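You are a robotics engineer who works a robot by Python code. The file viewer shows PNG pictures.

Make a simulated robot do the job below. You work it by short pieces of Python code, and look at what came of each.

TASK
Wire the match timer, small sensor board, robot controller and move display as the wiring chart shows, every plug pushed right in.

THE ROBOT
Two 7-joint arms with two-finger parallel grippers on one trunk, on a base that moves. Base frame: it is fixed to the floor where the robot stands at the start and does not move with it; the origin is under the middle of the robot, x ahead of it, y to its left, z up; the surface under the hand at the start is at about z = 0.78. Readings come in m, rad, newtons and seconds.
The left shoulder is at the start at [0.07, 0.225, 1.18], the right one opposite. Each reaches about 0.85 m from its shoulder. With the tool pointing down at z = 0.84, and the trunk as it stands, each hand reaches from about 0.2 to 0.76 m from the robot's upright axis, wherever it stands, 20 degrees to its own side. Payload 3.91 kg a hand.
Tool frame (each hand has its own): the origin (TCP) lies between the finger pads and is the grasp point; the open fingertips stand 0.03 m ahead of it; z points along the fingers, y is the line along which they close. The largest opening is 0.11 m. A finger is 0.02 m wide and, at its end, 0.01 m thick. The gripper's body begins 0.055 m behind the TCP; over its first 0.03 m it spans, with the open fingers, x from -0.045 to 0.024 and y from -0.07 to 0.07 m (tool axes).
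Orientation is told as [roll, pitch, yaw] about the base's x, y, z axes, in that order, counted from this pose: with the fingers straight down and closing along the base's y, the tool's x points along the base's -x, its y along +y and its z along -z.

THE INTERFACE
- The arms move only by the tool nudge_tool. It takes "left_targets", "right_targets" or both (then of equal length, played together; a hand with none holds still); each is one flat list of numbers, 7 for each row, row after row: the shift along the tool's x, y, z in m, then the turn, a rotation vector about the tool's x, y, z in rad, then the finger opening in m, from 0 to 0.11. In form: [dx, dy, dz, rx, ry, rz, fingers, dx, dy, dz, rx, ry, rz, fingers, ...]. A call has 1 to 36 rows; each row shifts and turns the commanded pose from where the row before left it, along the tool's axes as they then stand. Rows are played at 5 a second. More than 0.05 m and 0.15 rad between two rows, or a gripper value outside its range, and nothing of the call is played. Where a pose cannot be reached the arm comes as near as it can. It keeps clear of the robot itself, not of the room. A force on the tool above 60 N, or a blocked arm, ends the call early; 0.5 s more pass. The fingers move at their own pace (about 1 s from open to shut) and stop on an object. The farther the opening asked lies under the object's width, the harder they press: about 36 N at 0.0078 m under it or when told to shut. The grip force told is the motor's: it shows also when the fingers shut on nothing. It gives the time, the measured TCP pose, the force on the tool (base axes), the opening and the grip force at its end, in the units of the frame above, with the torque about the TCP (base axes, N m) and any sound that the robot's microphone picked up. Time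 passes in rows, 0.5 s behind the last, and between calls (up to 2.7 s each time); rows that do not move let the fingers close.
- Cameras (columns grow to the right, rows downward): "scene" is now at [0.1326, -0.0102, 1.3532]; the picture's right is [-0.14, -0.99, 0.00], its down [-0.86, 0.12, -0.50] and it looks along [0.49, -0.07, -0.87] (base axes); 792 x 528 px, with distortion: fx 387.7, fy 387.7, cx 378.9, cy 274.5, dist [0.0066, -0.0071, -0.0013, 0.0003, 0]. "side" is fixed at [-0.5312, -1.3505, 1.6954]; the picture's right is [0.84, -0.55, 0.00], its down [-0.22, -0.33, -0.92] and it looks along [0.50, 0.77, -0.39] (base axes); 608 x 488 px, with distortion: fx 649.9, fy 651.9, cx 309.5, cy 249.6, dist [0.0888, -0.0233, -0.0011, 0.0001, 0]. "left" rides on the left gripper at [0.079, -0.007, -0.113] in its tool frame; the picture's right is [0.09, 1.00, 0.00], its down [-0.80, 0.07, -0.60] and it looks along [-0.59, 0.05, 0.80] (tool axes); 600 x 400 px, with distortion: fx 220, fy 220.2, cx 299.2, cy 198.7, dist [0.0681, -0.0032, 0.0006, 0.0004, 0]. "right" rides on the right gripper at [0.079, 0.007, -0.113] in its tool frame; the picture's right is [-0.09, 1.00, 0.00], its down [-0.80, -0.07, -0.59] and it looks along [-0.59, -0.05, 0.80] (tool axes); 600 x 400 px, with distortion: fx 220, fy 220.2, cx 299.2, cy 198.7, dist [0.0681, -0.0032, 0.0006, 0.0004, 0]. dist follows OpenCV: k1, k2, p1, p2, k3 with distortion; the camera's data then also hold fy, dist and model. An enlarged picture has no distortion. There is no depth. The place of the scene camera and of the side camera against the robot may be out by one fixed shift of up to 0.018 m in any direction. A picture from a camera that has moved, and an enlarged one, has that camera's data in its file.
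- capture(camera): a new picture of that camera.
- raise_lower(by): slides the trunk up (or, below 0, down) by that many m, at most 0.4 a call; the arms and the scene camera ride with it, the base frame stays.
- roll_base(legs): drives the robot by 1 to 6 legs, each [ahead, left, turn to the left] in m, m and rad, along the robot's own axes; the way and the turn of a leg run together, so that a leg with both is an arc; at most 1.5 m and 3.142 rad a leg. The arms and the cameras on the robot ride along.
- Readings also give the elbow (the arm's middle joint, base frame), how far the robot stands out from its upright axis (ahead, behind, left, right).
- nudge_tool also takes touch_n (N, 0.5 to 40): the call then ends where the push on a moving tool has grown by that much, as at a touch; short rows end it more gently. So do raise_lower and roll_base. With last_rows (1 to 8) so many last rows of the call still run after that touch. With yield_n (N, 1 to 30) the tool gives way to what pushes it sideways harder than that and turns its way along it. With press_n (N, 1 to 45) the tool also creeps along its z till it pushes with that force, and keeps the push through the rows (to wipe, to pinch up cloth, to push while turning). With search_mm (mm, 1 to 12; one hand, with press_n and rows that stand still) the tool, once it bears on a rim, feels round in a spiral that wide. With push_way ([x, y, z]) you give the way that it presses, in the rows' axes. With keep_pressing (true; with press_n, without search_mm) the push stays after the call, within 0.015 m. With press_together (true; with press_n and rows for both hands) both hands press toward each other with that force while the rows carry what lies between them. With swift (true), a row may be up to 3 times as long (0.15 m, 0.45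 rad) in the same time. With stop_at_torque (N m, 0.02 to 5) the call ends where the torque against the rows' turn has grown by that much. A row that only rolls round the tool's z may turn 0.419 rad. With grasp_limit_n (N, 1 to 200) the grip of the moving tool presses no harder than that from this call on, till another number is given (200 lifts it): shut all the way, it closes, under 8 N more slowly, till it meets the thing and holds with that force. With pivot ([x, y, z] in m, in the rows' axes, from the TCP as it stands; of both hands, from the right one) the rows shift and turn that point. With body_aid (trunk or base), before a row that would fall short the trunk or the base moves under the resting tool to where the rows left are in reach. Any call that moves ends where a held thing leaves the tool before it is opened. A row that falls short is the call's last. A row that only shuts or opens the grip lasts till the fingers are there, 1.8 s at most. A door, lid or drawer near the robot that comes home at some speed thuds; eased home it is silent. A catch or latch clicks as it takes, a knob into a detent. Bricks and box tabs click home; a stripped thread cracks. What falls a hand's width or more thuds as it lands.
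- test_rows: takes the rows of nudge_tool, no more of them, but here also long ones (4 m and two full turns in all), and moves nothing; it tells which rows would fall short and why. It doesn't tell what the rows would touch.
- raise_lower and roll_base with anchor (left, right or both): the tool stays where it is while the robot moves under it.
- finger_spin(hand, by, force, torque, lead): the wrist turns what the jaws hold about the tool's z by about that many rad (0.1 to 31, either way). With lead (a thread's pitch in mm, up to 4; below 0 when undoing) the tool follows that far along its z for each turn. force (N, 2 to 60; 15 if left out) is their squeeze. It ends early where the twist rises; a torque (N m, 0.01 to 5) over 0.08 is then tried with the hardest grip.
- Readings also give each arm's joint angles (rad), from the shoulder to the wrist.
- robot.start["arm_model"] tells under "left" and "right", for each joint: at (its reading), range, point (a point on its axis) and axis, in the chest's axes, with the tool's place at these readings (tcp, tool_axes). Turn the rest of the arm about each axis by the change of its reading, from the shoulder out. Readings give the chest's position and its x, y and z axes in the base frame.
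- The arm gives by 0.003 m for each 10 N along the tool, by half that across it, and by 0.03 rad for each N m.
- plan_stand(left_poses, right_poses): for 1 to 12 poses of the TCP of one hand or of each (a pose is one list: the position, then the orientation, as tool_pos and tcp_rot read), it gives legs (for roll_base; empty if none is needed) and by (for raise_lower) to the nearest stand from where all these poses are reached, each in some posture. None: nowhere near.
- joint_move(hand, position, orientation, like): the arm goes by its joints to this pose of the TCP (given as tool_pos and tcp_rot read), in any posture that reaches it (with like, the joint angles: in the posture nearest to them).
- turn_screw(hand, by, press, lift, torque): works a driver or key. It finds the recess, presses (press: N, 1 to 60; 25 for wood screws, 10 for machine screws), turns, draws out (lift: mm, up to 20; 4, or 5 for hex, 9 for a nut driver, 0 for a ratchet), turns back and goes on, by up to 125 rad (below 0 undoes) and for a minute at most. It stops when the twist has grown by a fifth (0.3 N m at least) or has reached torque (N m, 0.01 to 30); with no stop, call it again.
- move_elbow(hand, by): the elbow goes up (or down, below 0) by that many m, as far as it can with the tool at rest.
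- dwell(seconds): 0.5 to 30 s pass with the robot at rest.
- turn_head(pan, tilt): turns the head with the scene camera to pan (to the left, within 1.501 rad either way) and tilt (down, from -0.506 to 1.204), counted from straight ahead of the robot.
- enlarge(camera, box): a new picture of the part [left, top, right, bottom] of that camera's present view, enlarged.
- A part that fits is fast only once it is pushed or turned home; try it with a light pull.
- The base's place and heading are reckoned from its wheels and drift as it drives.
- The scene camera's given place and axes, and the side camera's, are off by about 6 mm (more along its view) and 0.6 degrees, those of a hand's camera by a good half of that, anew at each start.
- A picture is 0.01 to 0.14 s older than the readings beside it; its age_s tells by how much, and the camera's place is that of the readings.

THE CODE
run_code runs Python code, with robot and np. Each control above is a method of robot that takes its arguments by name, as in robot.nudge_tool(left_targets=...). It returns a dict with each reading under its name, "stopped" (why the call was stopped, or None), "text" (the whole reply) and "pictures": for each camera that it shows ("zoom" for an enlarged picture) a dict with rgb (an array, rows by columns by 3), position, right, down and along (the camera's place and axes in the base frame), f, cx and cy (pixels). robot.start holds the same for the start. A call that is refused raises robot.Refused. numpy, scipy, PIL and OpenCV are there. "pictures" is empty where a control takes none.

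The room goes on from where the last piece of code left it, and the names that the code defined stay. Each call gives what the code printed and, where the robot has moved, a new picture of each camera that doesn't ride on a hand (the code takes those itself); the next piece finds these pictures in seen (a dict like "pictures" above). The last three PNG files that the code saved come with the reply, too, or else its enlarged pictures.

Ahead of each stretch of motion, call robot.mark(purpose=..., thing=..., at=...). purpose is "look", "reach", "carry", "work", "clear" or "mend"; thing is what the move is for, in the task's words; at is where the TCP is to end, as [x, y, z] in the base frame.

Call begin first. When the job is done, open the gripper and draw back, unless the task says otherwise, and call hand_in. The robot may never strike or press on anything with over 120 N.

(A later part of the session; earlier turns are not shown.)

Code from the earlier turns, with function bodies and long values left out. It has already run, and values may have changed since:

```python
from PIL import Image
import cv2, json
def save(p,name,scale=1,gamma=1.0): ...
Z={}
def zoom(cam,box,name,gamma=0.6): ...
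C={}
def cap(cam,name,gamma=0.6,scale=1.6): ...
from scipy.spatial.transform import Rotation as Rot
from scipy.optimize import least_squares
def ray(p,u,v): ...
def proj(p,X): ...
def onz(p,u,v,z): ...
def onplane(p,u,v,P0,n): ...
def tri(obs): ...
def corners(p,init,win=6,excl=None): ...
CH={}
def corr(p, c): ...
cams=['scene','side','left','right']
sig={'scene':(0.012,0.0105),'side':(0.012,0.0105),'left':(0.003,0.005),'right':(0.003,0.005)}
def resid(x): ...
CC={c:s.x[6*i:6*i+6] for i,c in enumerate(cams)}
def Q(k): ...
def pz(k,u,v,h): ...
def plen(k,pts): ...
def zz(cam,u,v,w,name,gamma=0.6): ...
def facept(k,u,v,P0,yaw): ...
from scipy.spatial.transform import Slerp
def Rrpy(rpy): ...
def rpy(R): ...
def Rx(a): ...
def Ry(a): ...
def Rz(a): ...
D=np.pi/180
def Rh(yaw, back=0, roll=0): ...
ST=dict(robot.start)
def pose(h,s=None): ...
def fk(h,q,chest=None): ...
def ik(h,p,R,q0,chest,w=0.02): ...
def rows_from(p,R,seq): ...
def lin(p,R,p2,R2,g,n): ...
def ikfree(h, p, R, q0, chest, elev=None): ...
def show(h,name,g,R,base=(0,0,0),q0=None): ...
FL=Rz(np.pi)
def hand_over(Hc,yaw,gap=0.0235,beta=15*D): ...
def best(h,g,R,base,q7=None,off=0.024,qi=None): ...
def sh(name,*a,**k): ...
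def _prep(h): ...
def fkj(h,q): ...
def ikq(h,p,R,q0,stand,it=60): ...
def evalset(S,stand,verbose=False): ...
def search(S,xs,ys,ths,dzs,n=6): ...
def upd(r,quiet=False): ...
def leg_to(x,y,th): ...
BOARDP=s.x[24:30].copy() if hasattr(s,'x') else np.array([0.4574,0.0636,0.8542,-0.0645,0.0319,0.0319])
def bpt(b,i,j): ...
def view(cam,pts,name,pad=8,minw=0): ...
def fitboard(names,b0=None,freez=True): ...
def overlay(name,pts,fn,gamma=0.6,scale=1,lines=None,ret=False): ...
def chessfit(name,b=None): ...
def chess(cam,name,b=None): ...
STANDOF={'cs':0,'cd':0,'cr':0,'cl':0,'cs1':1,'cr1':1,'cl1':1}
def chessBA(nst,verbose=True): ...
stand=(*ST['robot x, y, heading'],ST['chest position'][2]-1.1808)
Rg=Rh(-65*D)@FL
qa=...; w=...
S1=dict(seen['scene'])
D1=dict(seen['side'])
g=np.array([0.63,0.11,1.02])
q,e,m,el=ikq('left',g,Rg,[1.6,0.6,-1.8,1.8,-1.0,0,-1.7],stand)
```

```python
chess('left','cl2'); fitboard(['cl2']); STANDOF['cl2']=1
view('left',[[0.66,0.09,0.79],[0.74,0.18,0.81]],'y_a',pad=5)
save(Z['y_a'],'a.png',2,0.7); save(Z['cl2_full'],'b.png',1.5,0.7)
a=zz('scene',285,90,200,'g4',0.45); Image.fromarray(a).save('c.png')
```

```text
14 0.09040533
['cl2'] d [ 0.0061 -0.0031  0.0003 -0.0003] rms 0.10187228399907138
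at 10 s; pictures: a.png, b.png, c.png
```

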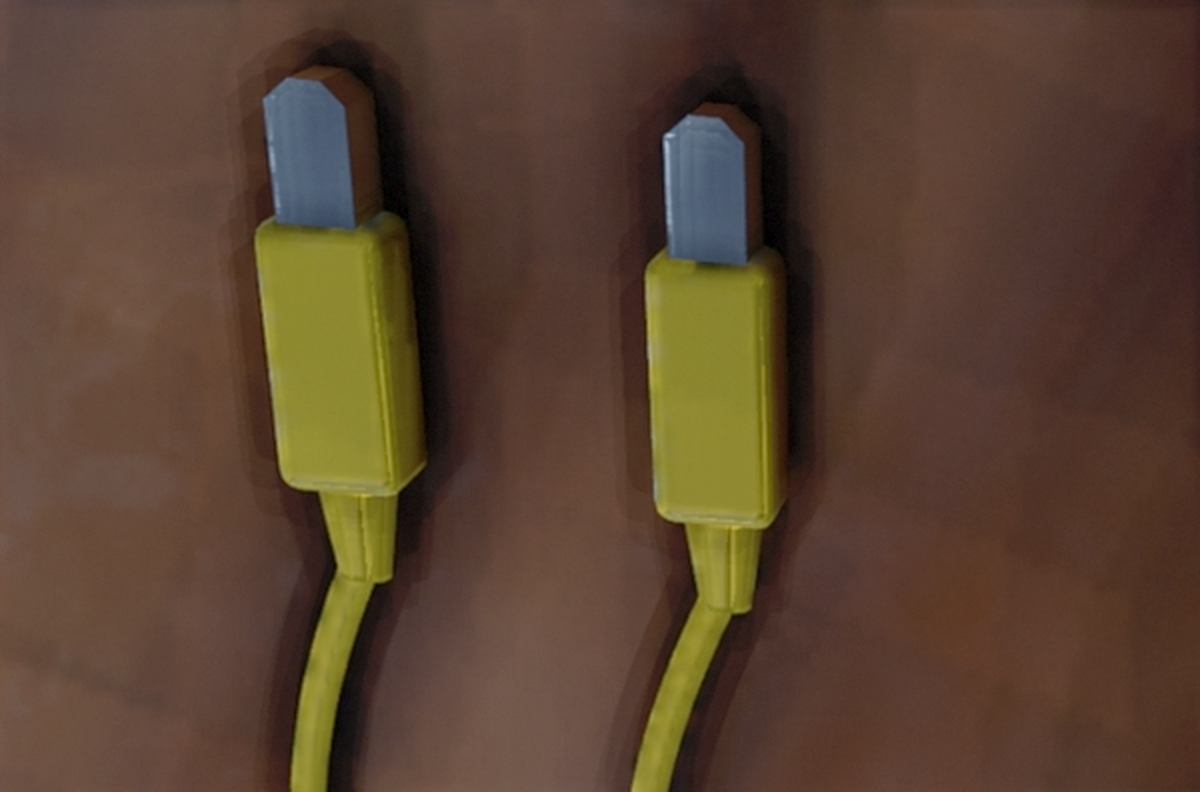

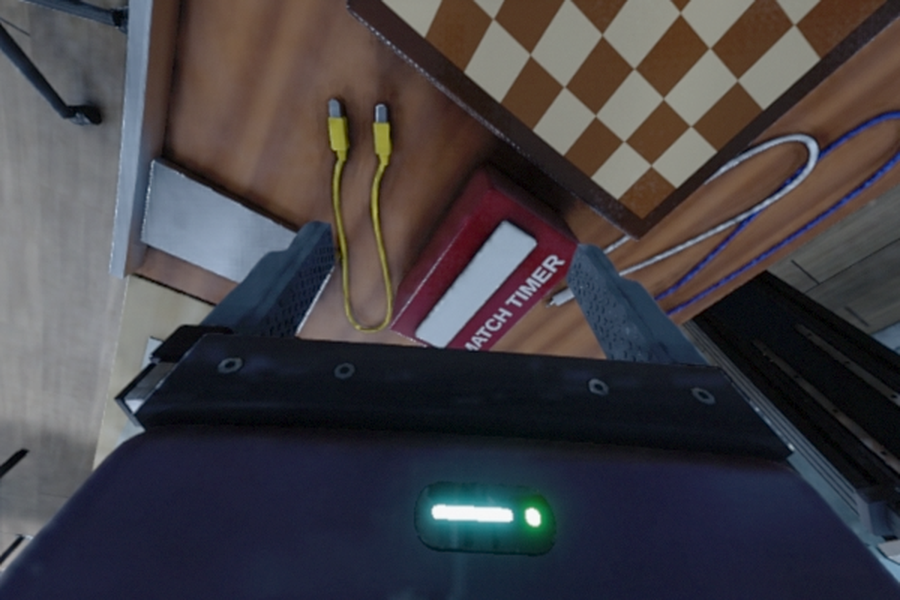

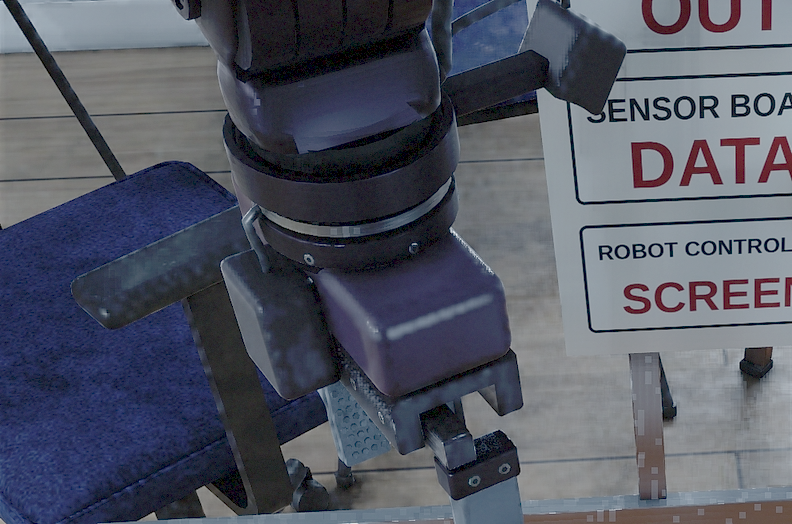

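```python
def projN(p,X):
    d=np.asarray(X,float)-p['position']; z=d@p['along']; return np.c_[p['cx']+p['f']*(d@p['right'])/z,p['cy']+p['f']*(d@p['down'])/z]
def bpts(b,ij):
    ex=np.array([np.cos(b[3]),np.sin(b[3]),0]); ey=np.array([np.sin(b[3]),-np.cos(b[3]),0]); return b[:3]+ij[:,1:2]*b[4]*ex+ij[:,0:1]*b[4]*ey
EXTRA=[]
def chessBA(verbose=True):
    keys=list(STANDOF); nst=max(STANDOF.values())+1; nv=len(keys)
    def f(x):
        cc={c:x[6*i:6*i+6] for i,c in enumerate(cams)}; b=x[24:29]; dr=np.r_[np.zeros(3),x[29:29+3*(nst-1)]].reshape(-1,3); nz=x[29+3*(nst-1):].reshape(-1,6); r=[]
        for c in cams: r+=list(cc[c][:3]/sig[c][0])+list(cc[c][3:]/sig[c][1])
        for k,n in zip(keys,nz):
            st=STANDOF[k]; bb=b.copy(); bb[:2]+=dr[st][:2]; bb[3]+=dr[st][2]; q=corr(Z[k],cc[Z[k]['cam']]+n); ij,uv=CH[k]
            r+=list(((projN(q,bpts(bb,ij))-uv)/0.3).ravel()); r+=list(n/np.r_[[0.0005]*3,[0.0012]*3])
        r+=list(dr.ravel()/0.01)
        for fn in EXTRA: r+=list(fn(cc,b,dr))
        return np.array(r)
    x0=np.r_[np.concatenate([CC[c] for c in cams]),BOARDP[:5],np.zeros(3*(nst-1)+6*nv)]
    s_=least_squares(f,x0,x_scale=0.01); cov=np.linalg.inv(s_.jac.T@s_.jac); sd=np.sqrt(np.diag(cov))
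    if verbose:
        for i,c in enumerate(cams): print(c,s_.x[6*i:6*i+6],sd[6*i:6*i+6])
        print('board',s_.x[24:29],sd[24:29],'drift',s_.x[29:29+3*(nst-1)],np.sqrt(np.mean(s_.fun**2)))
    return s_.x
xb=chessBA()
pl,Rl=pose('left')
tips=[pl+Rl@[x,y,0.03] for x in(-.01,.01) for y in(-.055,.055)]
ims=[]
for sgn,nm in[(-1,'f1'),(1,'f2')]:
    view('left',[pl+Rl@[0,sgn*.058,0.02]],nm,minw=70)
    L=[(pl+Rl@[a,sgn*b_,c],pl+Rl@[d,sgn*e_,f_]) for (a,b_,c),(d,e_,f_) in [((-.01,.055,.03),(.01,.055,.03)),((.01,.055,.03),(.01,.065,.03)),((.01,.055,.03),(.01,.055,0)),((-.01,.055,.03),(-.01,.055,0)),((.01,.065,.03),(.01,.065,0))]]
    CCo=CC['left'].copy(); a=overlay(nm,[],None,0.5,1,L,True); CC['left']=xb[12:18]; b_=overlay(nm,[],None,0.5,1,L,True); CC['left']=CCo
    ims.append(np.vstack([a,b_]))
Image.fromarray(np.hstack(ims)).save('a.png')
```

```text
scene [ 0.0009  0.0044 -0.0075 -0.0037  0.0046 -0.0115] [0.0013 0.0015 0.0021 0.001  0.0015 0.0022]
side [-0.0017  0.004  -0.0004  0.0044  0.0072 -0.004 ] [0.0046 0.0024 0.0056 0.0013 0.0025 0.0016]
left [-0.0013  0.003   0.0008  0.0004  0.0003 -0.0019] [0.0006 0.0014 0.0017 0.0011 0.0016 0.002 ]
right [-0.001   0.0031  0.0045  0.0039 -0.0011  0.0027] [0.0014 0.0016 0.0018 0.0012 0.0017 0.002 ]
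board [ 0.4609  0.0627  0.853  -0.0653  0.032 ] [0.0007 0.0008 0.0023 0.0024 0.0001] drift [0.0012 0.0015 0.    ] 0.4553562523470038
at 10 s; pictures: a.png
```

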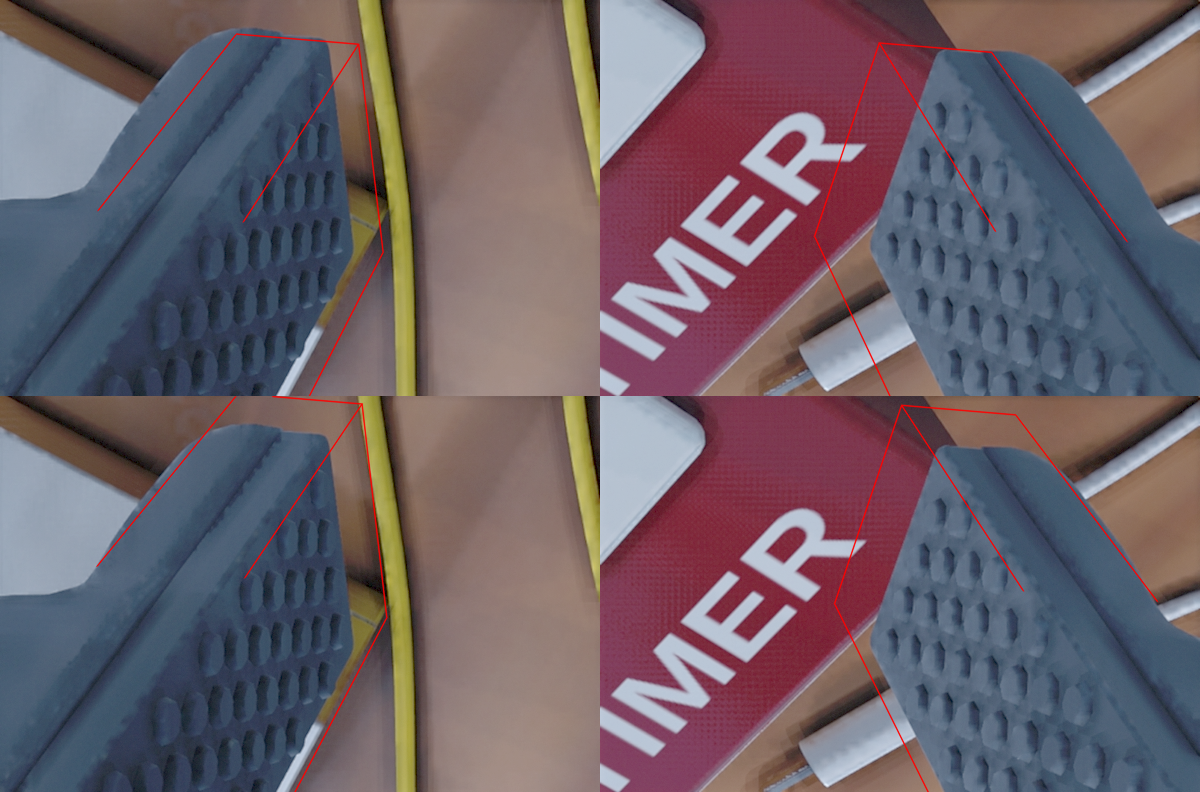

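```python
def setcal(x):
    global BOARDP
    for i,c in enumerate(cams): CC[c]=x[6*i:6*i+6].copy()
    BOARDP=np.r_[x[24:29],x[28]]
setcal(xb); DRIFT=xb[29:32]
view('scene',[[0.66,0.09,0.79],[0.74,0.18,0.81]],'y_b',pad=5); save(Z['y_b'],'a.png',1.5,0.6)
view('right',[pose('right')[0]+pose('right')[1]@[0,-.058,0.02]],'f3',minw=70); view('right',[pose('right')[0]+pose('right')[1]@[0,.058,0.02]],'f4',minw=70)
for k in ['f3','f4']: Z[k]['tool']=pose('right'); Z[k]['open']=ST['right_opening']
for k in ['f1','f2']: Z[k]['tool']=pose('left'); Z[k]['open']=ST['left_opening']
Image.fromarray(np.hstack([overlay(k,[],None,0.5,1,None,True) for k in ['f3','f4']])).save('b.png')
ZT=BOARDP[2]-0.065
for uv in [(305,80),(316,226),(338,490),(256,232),(378,232),(705,117),(708,262),(712,522)]: print(uv,onz(Q('y_a'),uv[0]/2-.25,uv[1]/2-.25,ZT+0.016))
```

```text
(305, 80) [0.7355 0.1243 0.804 ]
(316, 226) [0.7303 0.1362 0.804 ]
(338, 490) [0.72   0.1594 0.804 ]
(256, 232) [0.7355 0.1398 0.804 ]
(378, 232) [0.7247 0.1336 0.804 ]
(705, 117) [0.6999 0.1074 0.804 ]
(708, 262) [0.6945 0.1193 0.804 ]
(712, 522) [0.6841 0.1423 0.804 ]
at 10 s; pictures: a.png, b.png
```

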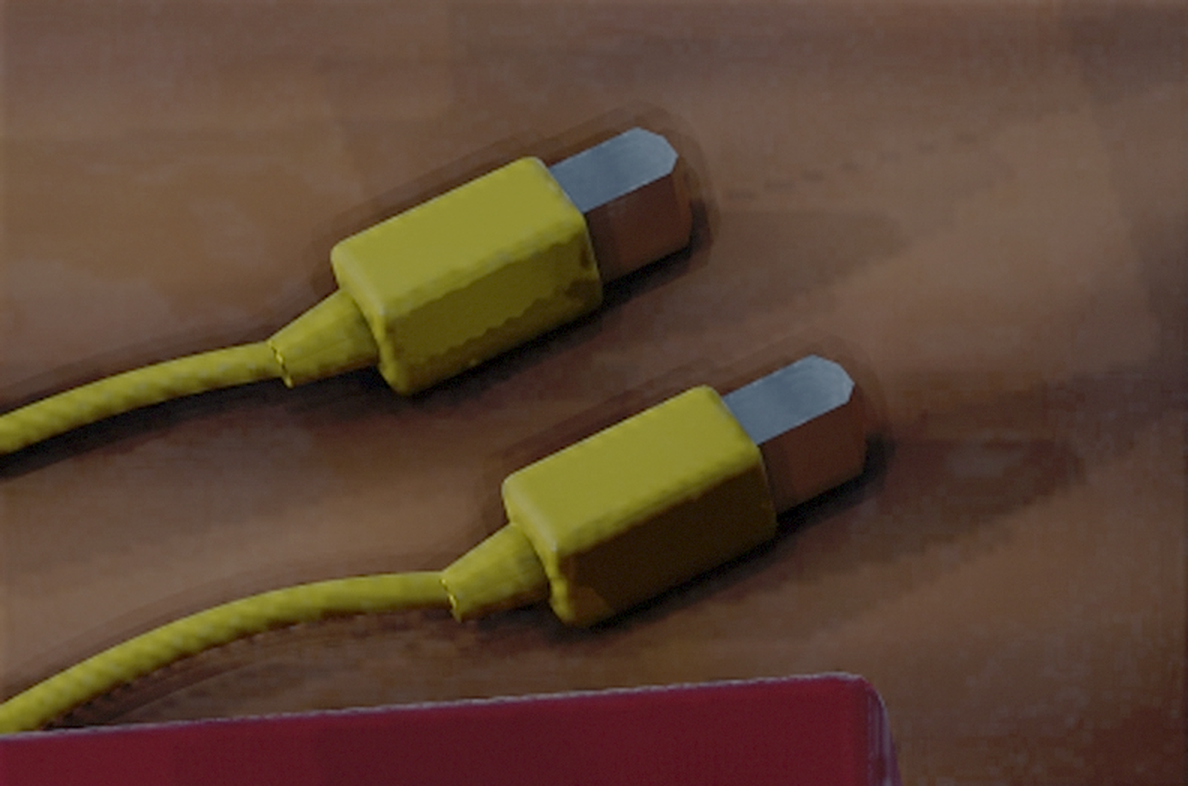

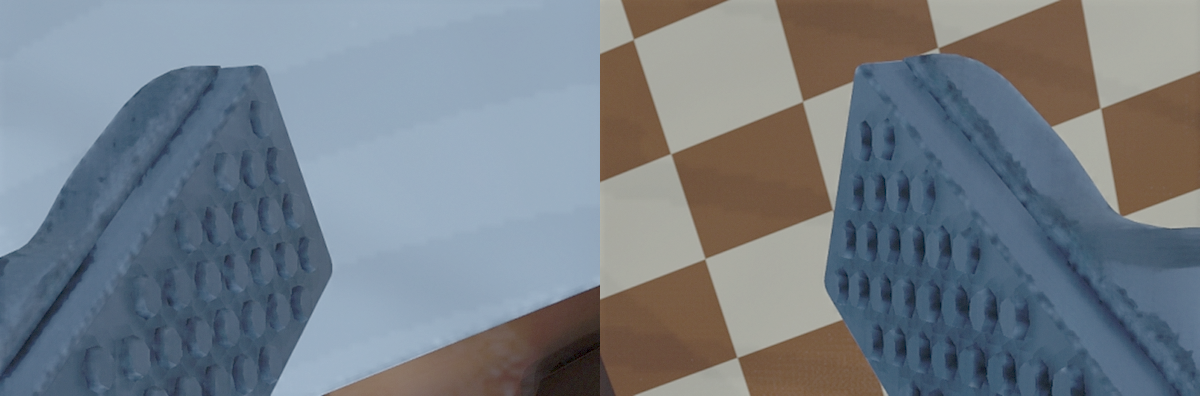

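```python
for nm,a,b in [('tipL',(288,77),(660,135)),('tipR',(319,81),(678,157)),('shL',(264,99),(638,127)),('shR',(345,107),(674,175)),('baseR',(355,228),(583,213))]:
    print(nm,*tri([(Q('y_a'),a[0]/2-.25,a[1]/2-.25),(Q('y_b'),b[0]/1.5-.17,b[1]/1.5-.17)]))
from scipy.interpolate import PchipInterpolator
from scipy.spatial.transform import RotationSpline
def plan(h,wps,v=0.04,wv=0.125,n=None,start=None):
    p,R=start or pose(h); g=float(np.clip(GR[h],0,0.11))
    Ps=[p]+[np.array(w[0],float) for w in wps]; Rs=[R]+[w[1] for w in wps]; Gs=[g]+[w[2] for w in wps]
    T=[0]
    for i in range(len(wps)):
        vv=wps[i][3] if len(wps[i])>3 else v
        T.append(T[-1]+max(np.linalg.norm(Ps[i+1]-Ps[i])/vv,Rot.from_matrix(Rs[i].T@Rs[i+1]).magnitude()/wv,0.5))
    T=np.array(T); fp=PchipInterpolator(T,np.array(Ps)); fr=Slerp(T,Rot.from_matrix(Rs))
    N=n or int(np.ceil(T[-1]+1.5))
    while True:
        vel=np.ones(N); 
        if N>=3: vel[0]=0.55; vel[-1]=0.45
        if N>=6: vel[-2]=0.8
        ts=np.minimum(np.cumsum(vel)/vel.sum()*T[-1],T[-1])
        seq=[(fp(t),fr(t).as_matrix(),Gs[min(len(wps),int(np.searchsorted(T,t-1e-9)))]) for t in ts]
        rows=np.array(rows_from(p,R,seq)).reshape(-1,7)
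        if np.linalg.norm(rows[:,:3],axis=1).max()<0.0495 and np.linalg.norm(rows[:,3:6],axis=1).max()<0.148: return rows
        N+=1
GR={'left':0.11,'right':0.11}
def go(left=None,right=None,test=True,dry=False,hold=0,quiet=True,v=0.04,**kw):
    W={h:w for h,w in(('left',left),('right',right)) if w is not None}
    rows={h:plan(h,w,v) for h,w in W.items()}; N=max(len(r) for r in rows.values())
    for _ in range(3):
        rows={h:plan(h,w,v,n=N) for h,w in W.items()}; N=max(len(r) for r in rows.values())
    if hold: rows={h:np.vstack([r]+[np.r_[np.zeros(6),r[-1,6]]]*hold) for h,r in rows.items()}
    args={h+'_targets':[float(x) for x in r.ravel()] for h,r in rows.items()}
    if test or dry:
        t=robot.test_rows(**args)['text']
        if dry or 'every row' not in t: print(N,'rows:',t); return None
    r=upd(robot.nudge_tool(**args,**kw),quiet)
    for h,w in W.items(): GR[h]=w[-1][2]
    if quiet: brief(W); print('  rows',N,'|',[l for l in r['text'].split('\n') if not l.startswith(('left_','right_','t:','trunk','robot x','stands','chest','head'))])
    return r
def brief(W=None):
    for h in ['left','right']:
        p,R=pose(h); s=f"{h}: p {p} rpy {np.round(np.array(ST[h+'_tcp_rot'])/D,1)} F {ST[h+'_wrist_force']} T {ST[h+'_torque']} open {ST[h+'_opening']} grip {ST[h+'_grip_force']} q {np.round(ST[h+'_joint angles'],2)}"
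        if W and h in W and isinstance(W,dict): s+=f" err(mm) {np.round(1000*(p-W[h][-1][0]),1)} {Rot.from_matrix(R.T@W[h][-1][1]).magnitude():.4f}"
        print(s)
    print('  t',ST['t'],'stopped:',ST['stopped'])
yY1=-66*D; aY=Rz(yY1)@[1,0,0]; frontY1=np.array([0.7303,0.1362,ZT])
Rg=Rh(yY1)@FL
pre=frontY1+aY*0.001+[0,0,0.03+0.05]
robot.mark(purpose='reach',thing='yellow lead, first plug',at=(pre-[0,0,0.047]).tolist())
go(left=[(pre+[-0.02,-0.005,0.06],Rg,0.034),(pre,Rg,0.034)])
```

```text
tipL [0.7383 0.1267 0.7982] [0.0003, 0.0003]
tipR [0.7356 0.1253 0.7975] [0.0, 0.0]
shL [0.7397 0.1293 0.7986] [0.0, 0.0]
shR [0.7324 0.1259 0.7981] [0.0001, 0.0001]
baseR [0.7278 0.1359 0.7985] [0.0, 0.0]
left: p [0.733  0.136  0.8689] rpy [  0.1   0.1 113.8] F [-0.4, -0.2, 0.7] T [-0.01, 0.01, 0.0] open 0.0341 grip 0.0 q [ 1.59  0.42 -2.21  0.73 -1.13  0.47 -1.9 ] err(mm) [2.3 0.7 0.9] 0.0035
right: p [ 0.3399 -0.2132  1.156 ] rpy [ -0.1   0.2 -23.6] F [-0.3, 0.1, 1.1] T [-0.02, 0.01, -0.02] open 0.11 grip 0.1 q [ 2.44  0.65 -1.98  1.98 -1.46  0.68  2.8 ]
  t 12.2 stopped: None
  rows 7 | ["left joints allow a turn about the tool's z of: [1.396, -5.411]"]
at 12 s; pictures: scene, side
```

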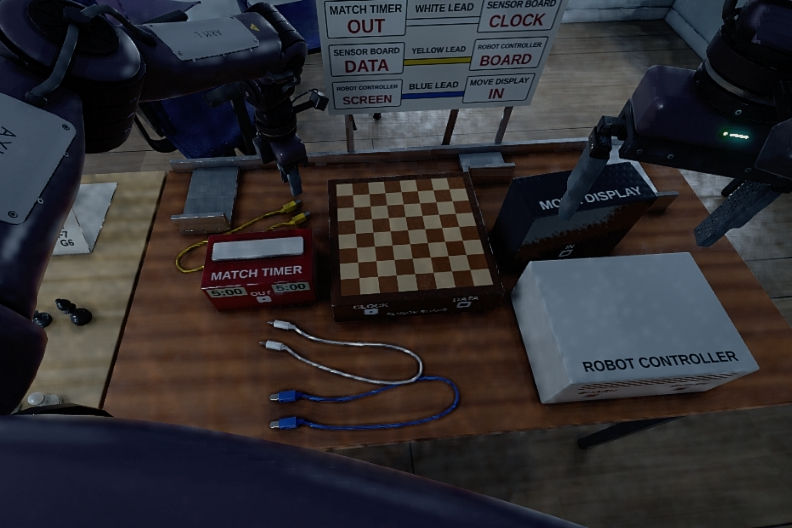

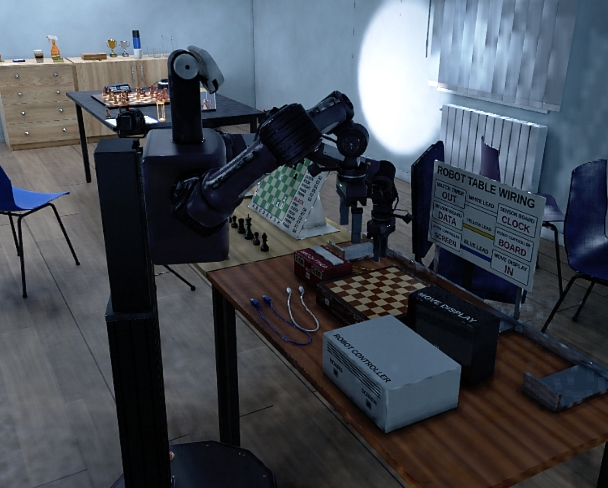

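```python
pl,Rl=pose('left')
view('left',[frontY1+aY*0.02,frontY1-aY*0.035+[0,0,.016]],'y_c',pad=6); save(Z['y_c'],'a.png',2,0.6)
view('left',[pl+Rl@[0,-.022,0.025],pl+Rl@[0,.022,0.025]],'f5',pad=8); Z['f5']['tool']=pose('left'); Z['f5']['open']=ST['left_opening']; save(Z['f5'],'b.png',2,0.5)
view('scene',[frontY1+aY*0.02,frontY1-aY*0.035,pl],'y_d',pad=6); save(Z['y_d'],'c.png',1.5,0.5)
```

```text
at 12 s; pictures: a.png, b.png, c.png
```

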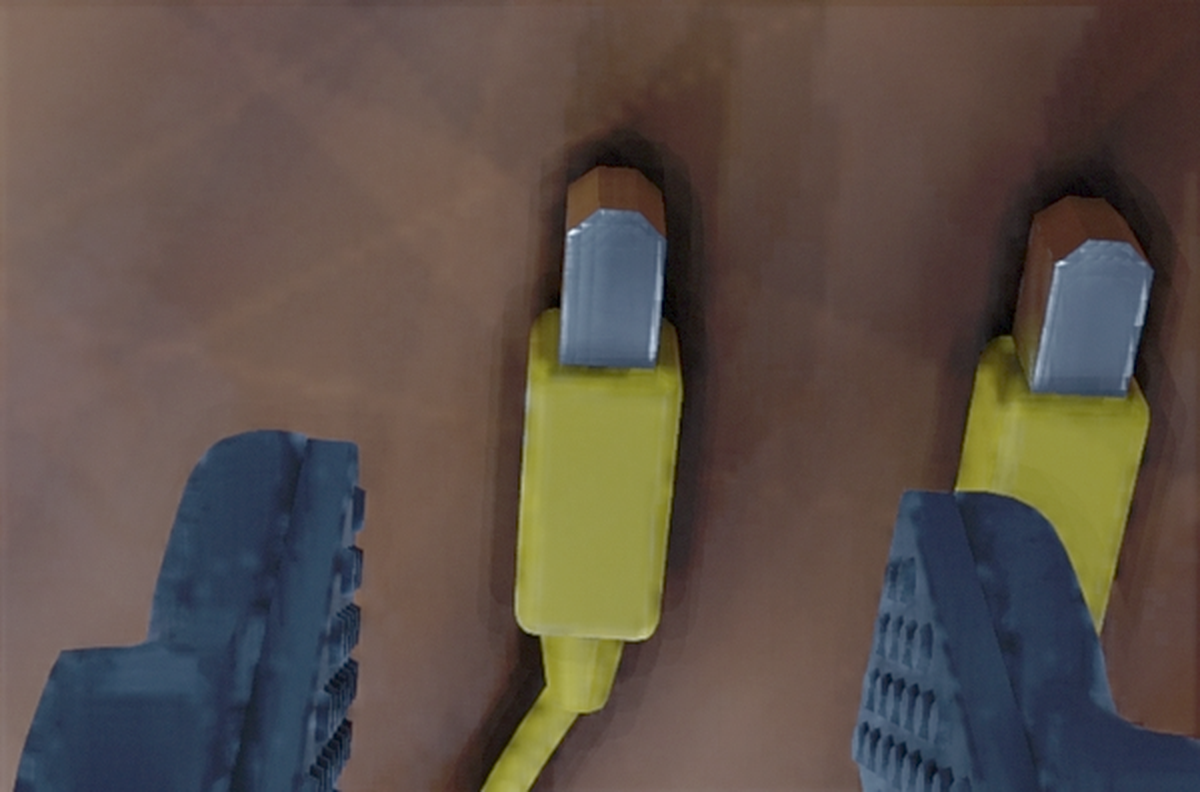

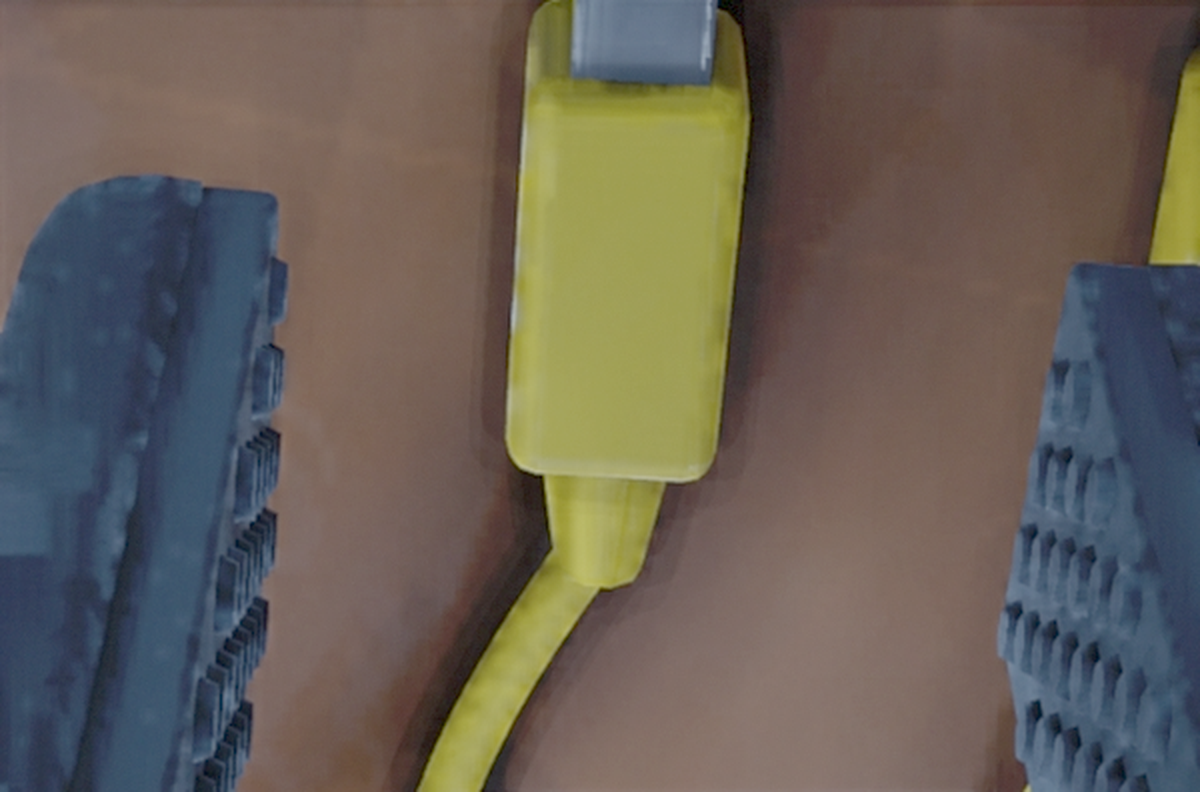

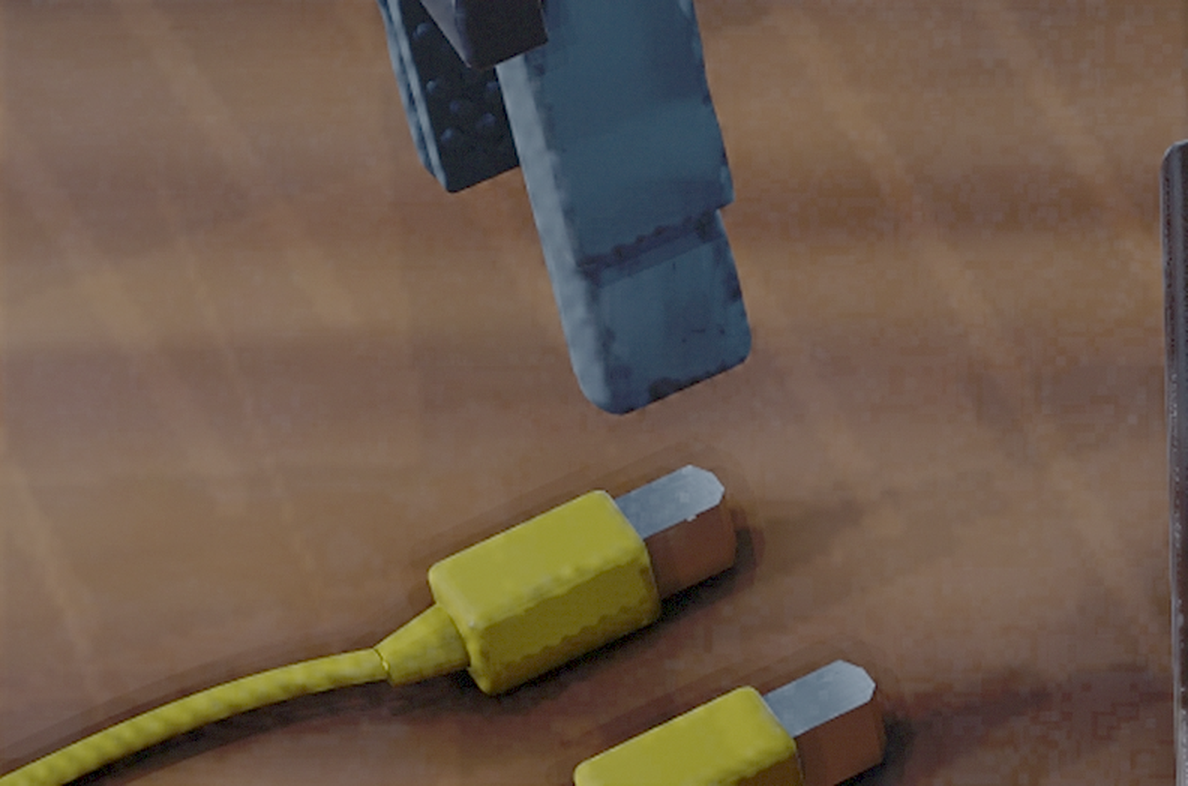

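```python
def intool(k,sgn):
    q=dict(Q(k)); p,R=Z[k]['tool']; q['position']=R.T@(q['position']-p)-[0,sgn*Z[k]['open']/2,0]
    for a in['right','down','along']: q[a]=R.T@q[a]
    return q
s2=lambda u,v,s=2:((u+.5)/s-.5,(v+.5)/s-.5)
print('L near',tri([(intool('f1',-1),327,40),(intool('f5',-1),*s2(276,194))]))
print('R near',tri([(intool('f2',1),341,50),(intool('f5',1),*s2(1074,264))]))
print('R far',tri([(intool('f2',1),271,242),(intool('f5',1),*s2(997,645))]))
for nm,a,c,d in [('tipL',(288,77),(601,209),(710,471)),('tipR',(319,81),(638,212),(724,489)),('shL',(264,99),(566,232),(690,464)),('shR',(345,107),(666,239),(722,502)),('baseR',(355,228),(656,366),(644,538))]:
    X,e=tri([(Q('y_a'),*s2(*a)),(Q('y_c'),*s2(*c))]); X2,e2=tri([(Q('y_d'),*s2(*d,1.5)),(Q('y_c'),*s2(*c))])
    print(nm,X,e,X2,e2,Rl.T@(X2-pl))
print('far finger pad corner',onplane(Q('y_d'),*s2(450,194,1.5),pl+Rl@[0,-0.0175,0],Rl[:,1])@Rl-pl@Rl)
print('near finger corner',onplane(Q('y_d'),*s2(748,358,1.5),pl+Rl@[0,0.025,0],Rl[:,1])@Rl-pl@Rl)
```

```text
L near (array([0.0138, 0.0018, 0.0153]), [0.0, 0.0])
R near (array([0.0074, 0.0038, 0.0283]), [0.0001, 0.0001])
R far (array([-0.0123,  0.0033,  0.0273]), [0.0004, 0.0004])
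tipL [0.7374 0.1254 0.8022] [0.0, 0.0] [0.737  0.1266 0.7995] [0.0004, 0.0004] [0.0101 0.0001 0.0694]
tipR [0.7347 0.1242 0.802 ] [0.0, 0.0] [0.7342 0.1252 0.7991] [0.0002, 0.0002] [0.0102 0.0032 0.0699]
shL [0.7389 0.1284 0.802 ] [0.0, 0.0] [0.7386 0.1293 0.7997] [0.0002, 0.0002] [ 0.0082 -0.0025  0.0692]
shR [0.7317 0.125  0.8021] [0.0, 0.0] [0.7312 0.1257 0.7999] [0.0, 0.0] [0.0086 0.0057 0.069 ]
baseR [0.7271 0.1347 0.8025] [0.0001, 0.0001] [0.7264 0.1357 0.7998] [0.0002, 0.0002] [-0.0025  0.0061  0.0691]
far finger pad corner [-0.0092 -0.0175  0.0248]
near finger corner [0.01  0.025 0.027]
at 12 s; pictures: none, as the robot has not moved
```

```python
def tz(k,uv,z): 
    q=intool(k,0); return onplane(q,*uv,[0,0,z],[0,0,1])
for z in [0.022,0.025,0.03]:
    print(z,'open',tz('f1',(327,40),z),tz('f1',(353,245),z),tz('f2',(341,50),z),tz('f2',(271,242),z))
    print('   0.034',tz('f5',s2(276,194),z),tz('f5',s2(1074,264),z),tz('f5',s2(997,645),z))
    print('   right hand',tz('f3',(262,66),z),tz('f3',(332,268),z),tz('f4',(257,65),z),tz('f4',(224,283),z))
for k in['f1','f2','f5']: print(k,Z[k]['f'],Z[k]['cx'],Z[k]['cy'],intool(k,0)['position'],intool(k,0)['along'],intool(k,0)['right'])
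```

```text
0.022 open [ 0.0107 -0.0555  0.022 ] [-0.0078 -0.0555  0.022 ] [0.0103 0.0558 0.022 ] [-0.0085  0.0557  0.022 ]
   0.034 [ 0.0107 -0.0157  0.022 ] [0.0105 0.0196 0.022 ] [-0.0095  0.0194  0.022 ]
   right hand [ 0.0113 -0.058   0.022 ] [-0.0077 -0.0581  0.022 ] [0.011  0.0529 0.022 ] [-0.0079  0.0528  0.022 ]
0.025 open [ 0.0092 -0.0565  0.025 ] [-0.0097 -0.0565  0.025 ] [0.0089 0.0573 0.025 ] [-0.0103  0.0571  0.025 ]
   0.034 [ 0.0093 -0.0159  0.025 ] [0.0091 0.0202 0.025 ] [-0.0114  0.02    0.025 ]
   right hand [ 0.0099 -0.0594  0.025 ] [-0.0095 -0.0595  0.025 ] [0.0096 0.054  0.025 ] [-0.0097  0.054   0.025 ]
0.03 open [ 0.0069 -0.0582  0.03  ] [-0.0127 -0.0582  0.03  ] [0.0065 0.0596 0.03  ] [-0.0134  0.0595  0.03  ]
   0.034 [ 0.0069 -0.0162  0.03  ] [0.0067 0.0212 0.03  ] [-0.0145  0.021   0.03  ]
   right hand [ 0.0076 -0.0617  0.03  ] [-0.0125 -0.0618  0.03  ] [0.0073 0.0559 0.03  ] [-0.0127  0.0558  0.03  ]
f1 1865.1 986.9 460.0 [ 0.0757 -0.0093 -0.115 ] [-0.5932  0.0527  0.8033] [0.0893 0.996  0.0007]
f2 1862.0 -382.0 351.0 [ 0.0757 -0.0093 -0.115 ] [-0.5932  0.0527  0.8033] [0.0893 0.996  0.0007]
f5 1683.4 297.8 439.0 [ 0.075  -0.0073 -0.114 ] [-0.592   0.0522  0.8043] [0.0896 0.996  0.0013]
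at 12 s; pictures: none, as the robot has not moved
```

```python
r=robot.capture(camera='left'); print([k for k in r]); print(r['text'])
def camR(p):
    A=np.array([p['right'],p['down'],p['along']]).T; U,_,V=np.linalg.svd(A); return U@V
MOUNT={}
for h,k in(('left','L0'),('right','R0')):
    p,R=pose(h,robot.start); MOUNT[h]=(R.T@(C[k]['position']-p),R.T@camR(C[k])); print(h,MOUNT[h])
def toolof(p):
    m,A=MOUNT[p['cam']]; R=camR(p)@A.T; return p['position']-R@m,R
for k in['f1','f3','f5']: print(toolof(Z[k])[0],Z[k]['tool'][0],rpy(toolof(Z[k])[1]))
```

```text
['stopped', 'text', 'taken', 'pictures']
taken
left (array([ 0.0796, -0.008 , -0.1138]), array([[ 0.0893, -0.8011, -0.5918],
       [ 0.996 ,  0.0721,  0.0527],
       [ 0.0005, -0.5941,  0.8044]]))
right (array([ 0.0794,  0.0085, -0.1124]), array([[-0.0876, -0.8002, -0.5932],
       [ 0.9962, -0.0722, -0.0497],
       [-0.0031, -0.5953,  0.8035]]))
[0.6288 0.1103 1.0194] [0.6291 0.1091 1.0192] [ 0.0019 -0.0001  2.0043]
[ 0.34   -0.2175  1.1567] [ 0.3401 -0.2134  1.1559] [-0.0059  0.0032 -0.4123]
[0.7308 0.1368 0.868 ] [0.733  0.136  0.8689] [0.0011 0.0014 1.9855]
at 12 s; pictures: none, as the robot has not moved
```

```python
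def nomaxes(h):
    s=1 if h=='left' else -1; t=36.45*D
    A=np.array([[0,1,0],[-np.cos(t),0,-np.sin(t)],[-np.sin(t),0,np.cos(t)]]).T
    return Rz(-s*5.05*D)@A
NOM={h:(np.array([0.079,-0.007 if h=='left' else 0.007,-0.113]),nomaxes(h)) for h in['left','right']}; print(NOM)
ZTIP=0.024
MP={}
def hcam(k):
    p=Z[k]; h=p['cam']; q={a:p[a] for a in p if a in('f','cx','cy','fy','dist','rgb')}
    q['position']=MP[h].copy(); q['right'],q['down'],q['along']=(NOM[h][1]@Rot.from_rotvec(CC[h][3:]).as_matrix()).T; return q
for h,obs in{'left':[('f1',(327,40),(.0095,-.0556)),('f1',(353,245),(-.0095,-.0556)),('f2',(341,50),(.0095,.0556)),('f2',(271,242),(-.0095,.0556)),('f5',s2(276,194),(.0095,-.01765)),('f5',s2(1074,264),(.0095,.01765)),('f5',s2(997,645),(-.0095,.01765))],
             'right':[('f3',(262,66),(.0095,-.0556)),('f3',(332,268),(-.0095,-.0556)),('f4',(257,65),(.0095,.0556)),('f4',(224,283),(-.0095,.0556))]}.items():
    def f(x):
        MP[h]=x; return np.concatenate([proj(hcam(k),[*xy,ZTIP])-uv for k,uv,xy in obs])
    s_=least_squares(f,NOM[h][0],x_scale=0.01); MP[h]=s_.x; print(h,s_.x,s_.fun.round(1),'shift in cam axes',NOM[h][1].T@(s_.x-NOM[h][0]),CC[h][:3])
def toolof(p):
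    m,A=NOM[p['cam']]; R=camR(p)@A.T; return p['position']-R@m,R
for k in['f1','f3','f5']: print(toolof(Z[k])[0],Z[k]['tool'][0])
q=hcam('y_c')
for z in[0.0665,0.0685]:
    P=[onplane(q,*s2(*uv),[0,0,z],[0,0,1]) for uv in[(560,363),(656,366),(566,232),(666,239),(601,209),(638,212)]]
    print(z,np.round(1000*np.array(P)[:,:2],1).tolist())
    P=[onplane(q,*s2(*uv),[0,0,z-0.001],[0,0,1]) for uv in[(525,400),(681,410),(516,615),(659,625),(590,640)]]
    print('   body',np.round(1000*np.array(P)[:,:2],1).tolist())
```

```text
{'left': (array([ 0.079, -0.007, -0.113]), array([[ 0.088 , -0.8013, -0.5918],
       [ 0.9961,  0.0708,  0.0523],
       [ 0.    , -0.5941,  0.8044]])), 'right': (array([ 0.079,  0.007, -0.113]), array([[-0.088 , -0.8013, -0.5918],
       [ 0.9961, -0.0708, -0.0523],
       [ 0.    , -0.5941,  0.8044]]))}
left [ 0.0743 -0.0093 -0.113 ] [ -1.3   1.8  -0.3   7.1  -0.5  -1.3   0.3   1.2   0.9   1.3  -1.4  -0.7   2.7 -10.7] shift in cam axes [-0.0027  0.0036  0.0027] [-0.0013  0.003   0.0008]
right [ 0.0711  0.0062 -0.1098] [ 0.1  2.1  0.2  1.5 -0.7 -2.1  0.5 -1.3] shift in cam axes [-0.0001  0.0045  0.0073] [-0.001   0.0031  0.0045]
[0.6299 0.1102 1.0202] [0.6291 0.1091 1.0192]
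[ 0.3405 -0.2158  1.1562] [ 0.3401 -0.2134  1.1559]
[0.7319 0.1367 0.8688] [0.733  0.136  0.8689]
0.0665 [[-1.8, -4.0], [-1.4, 3.9], [9.2, -4.5], [9.3, 3.5], [11.2, -1.9], [11.3, 1.1]]
   body [[-4.9, -6.6], [-4.6, 6.3], [-25.1, -5.9], [-24.9, 6.7], [-27.0, 0.8]]
0.0685 [[-2.7, -3.9], [-2.2, 4.0], [8.4, -4.4], [8.6, 3.7], [10.5, -1.8], [10.6, 1.2]]
   body [[-5.8, -6.6], [-5.5, 6.5], [-26.2, -5.8], [-26.1, 6.9], [-28.1, 1.0]]
at 12 s; pictures: none, as the robot has not moved
```

```python
def rel(h,rows,quiet=True,**kw):
    r=upd(robot.nudge_tool(**{h+'_targets':[float(x) for x in np.ravel(rows)]},**kw),quiet); GR[h]=float(np.reshape(rows,(-1,7))[-1,6])
    if quiet: brief(); print('  |',[l for l in r['text'].split('\n') if not l.startswith(('left_','right_','t:','trunk','robot x','stands','chest','head'))])
    return r
robot.mark(purpose='reach',thing='yellow lead, first plug',at=[0.7313,0.138,0.812])
r=rel('left',[[-0.0014,0.0002,0.03,0,0,-0.03,0.034],[0,0,0.018,0,0,0,0.034]]+[[0,0,0.003,0,0,0,0.034]]*6+[[0,0,-0.002,0,0,0,0.034]],touch_n=3,last_rows=1)
pl,Rl=pose('left')
view('left',[pl+Rl@[0.02,-.022,0.025],pl+Rl@[-0.03,.022,0.015]],'y_e',pad=8); save(Z['y_e'],'a.png',2,0.6)
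view('scene',[frontY1+aY*0.02,frontY1-aY*0.035,pl],'y_f',pad=6); save(Z['y_f'],'b.png',1,0.5)
```

```text
left: p [0.7317 0.1368 0.814 ] rpy [ -0.1  -0.2 115.6] F [0.4, 0.6, -0.8] T [-0.05, 0.0, -0.02] open 0.0341 grip 0.1 q [ 1.45  0.34 -2.24  0.56 -1.04  0.51 -1.88]
right: p [ 0.3402 -0.2135  1.156 ] rpy [ -0.1   0.2 -23.6] F [-0.1, -1.1, -0.3] T [0.05, -0.02, 0.0] open 0.11 grip 0.1 q [ 2.44  0.65 -1.98  1.98 -1.46  0.68  2.8 ]
  t 16.9 stopped: None
  | ["left joints allow a turn about the tool's z of: [1.396, -5.236]", 'a touch in row 7; it went on from row 9']
at 17 s; pictures: scene, side, a.png, b.png
```

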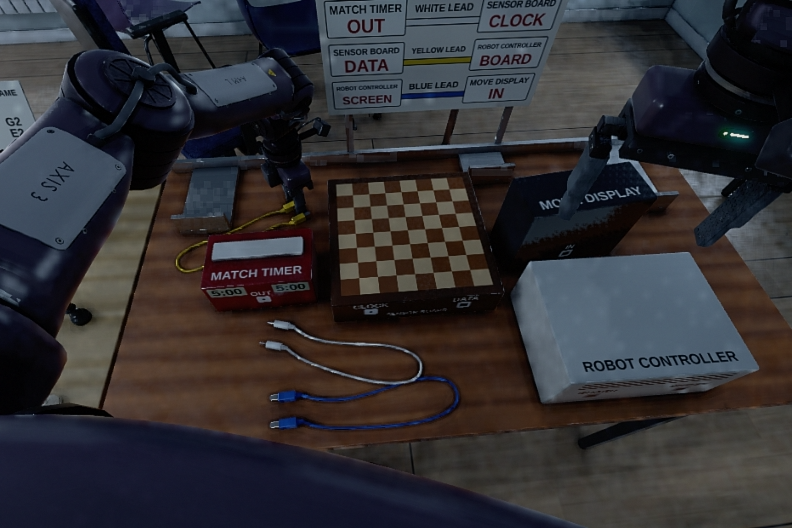

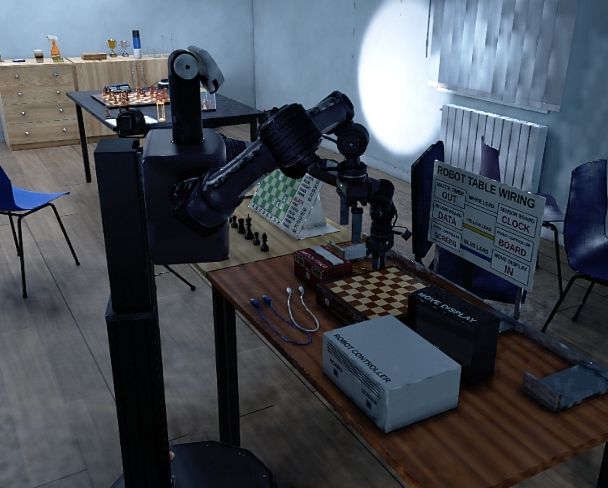

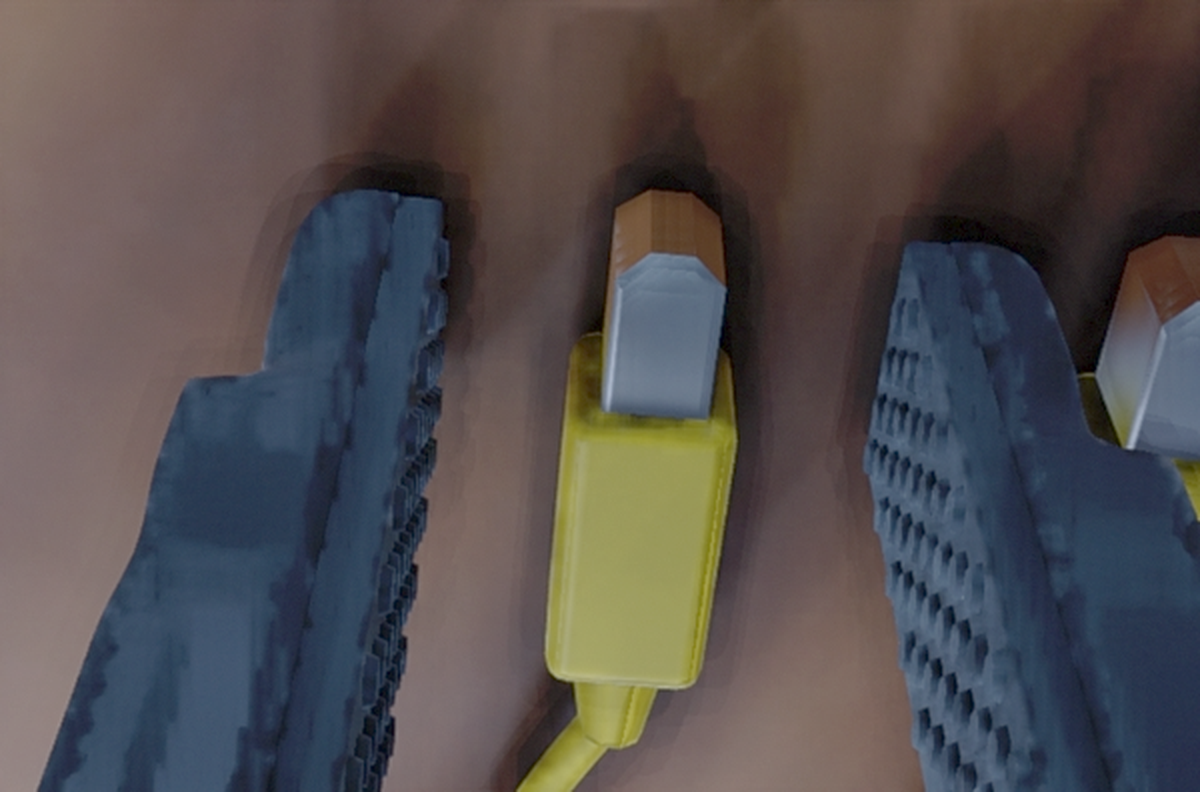

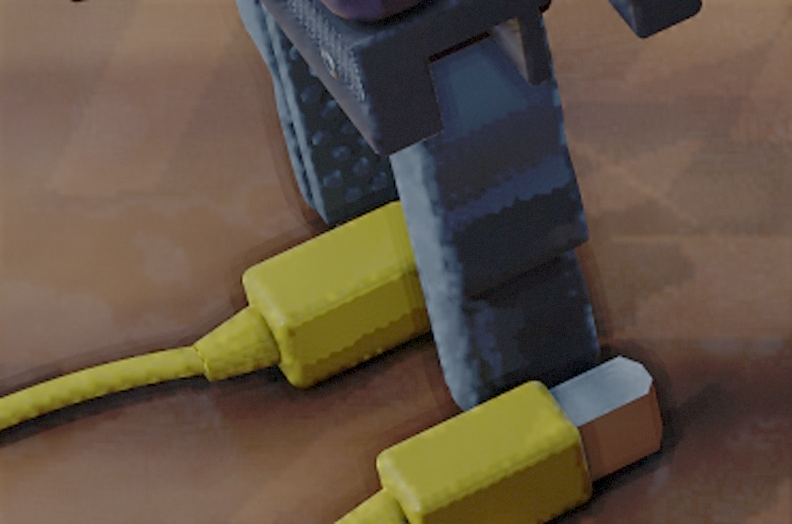

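```python
q=hcam('y_e')
print([np.round(1000*onplane(q,*s2(*uv),[0,0,0.0117],[0,0,1]),1) for uv in[(602,412),(708,418),(617,283),(724,289),(650,253),(696,255)]])
robot.mark(purpose='reach',thing='yellow lead, first plug',at=pl.tolist())
r=rel('left',[[0,0,0,0,0,0,0.006]])
def handover(Hc,yaw,beta,roll=45*D,xb=0.0235,zb=0.017,oa=(-0.001,0,0.018)):
    a=Rz(yaw)@[1,0,0]; RA=Rh(yaw,0,roll-90*D)@FL; RB=Rh(yaw,beta,roll)
    return Hc-RA@np.array(oa),RA,Hc-a*xb-RB[:,2]*zb,RB
HC=np.array([0.50,-0.03,0.955]); pA,RA,pB,RB=handover(HC,0,10*D)
pl,Rl=pose('left'); pr,Rr=pose('right')
WL=[(pl+[0,0,0.05],Rl,0.006,0.025),(np.array([0.71,0.10,0.94]),Rh(-55*D,0,-5*D)@FL,0.006),(np.array([0.63,0.02,0.985]),Rh(-30*D,0,-25*D)@FL,0.006),(pA,RA,0.006)]
WR=[(pB-RB[:,2]*0.12,Rh(-5*D,8*D,32*D),0.036),(pB-RB[:,2]*0.05,RB,0.036)]
go(left=WL,right=WR,dry=True,v=0.03)
```

```text
[array([-0.2, -4.7, 11.7]), array([-0.1,  3.1, 11.7]), array([10.3, -4.5, 11.7]), array([10.6,  3.1, 11.7]), array([12.9, -2.4, 11.7]), array([13. ,  0.8, 11.7])]
left: p [0.7317 0.1375 0.8135] rpy [  0.1  -0.3 115.6] F [0.4, 0.5, -0.7] T [-0.01, -0.01, 0.01] open 0.012 grip 28.1 q [ 1.46  0.34 -2.24  0.56 -1.04  0.51 -1.88]
right: p [ 0.3402 -0.2134  1.1559] rpy [ -0.1   0.2 -23.6] F [-0.1, 1.0, -0.5] T [-0.01, -0.01, 0.01] open 0.11 grip 0.0 q [ 2.44  0.65 -1.98  1.98 -1.46  0.68  2.8 ]
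  t 18.0 stopped: None
  | ["left joints allow a turn about the tool's z of: [1.396, -5.236]"]
16 rows: every row is in reach
at 18 s; pictures: scene, side
```

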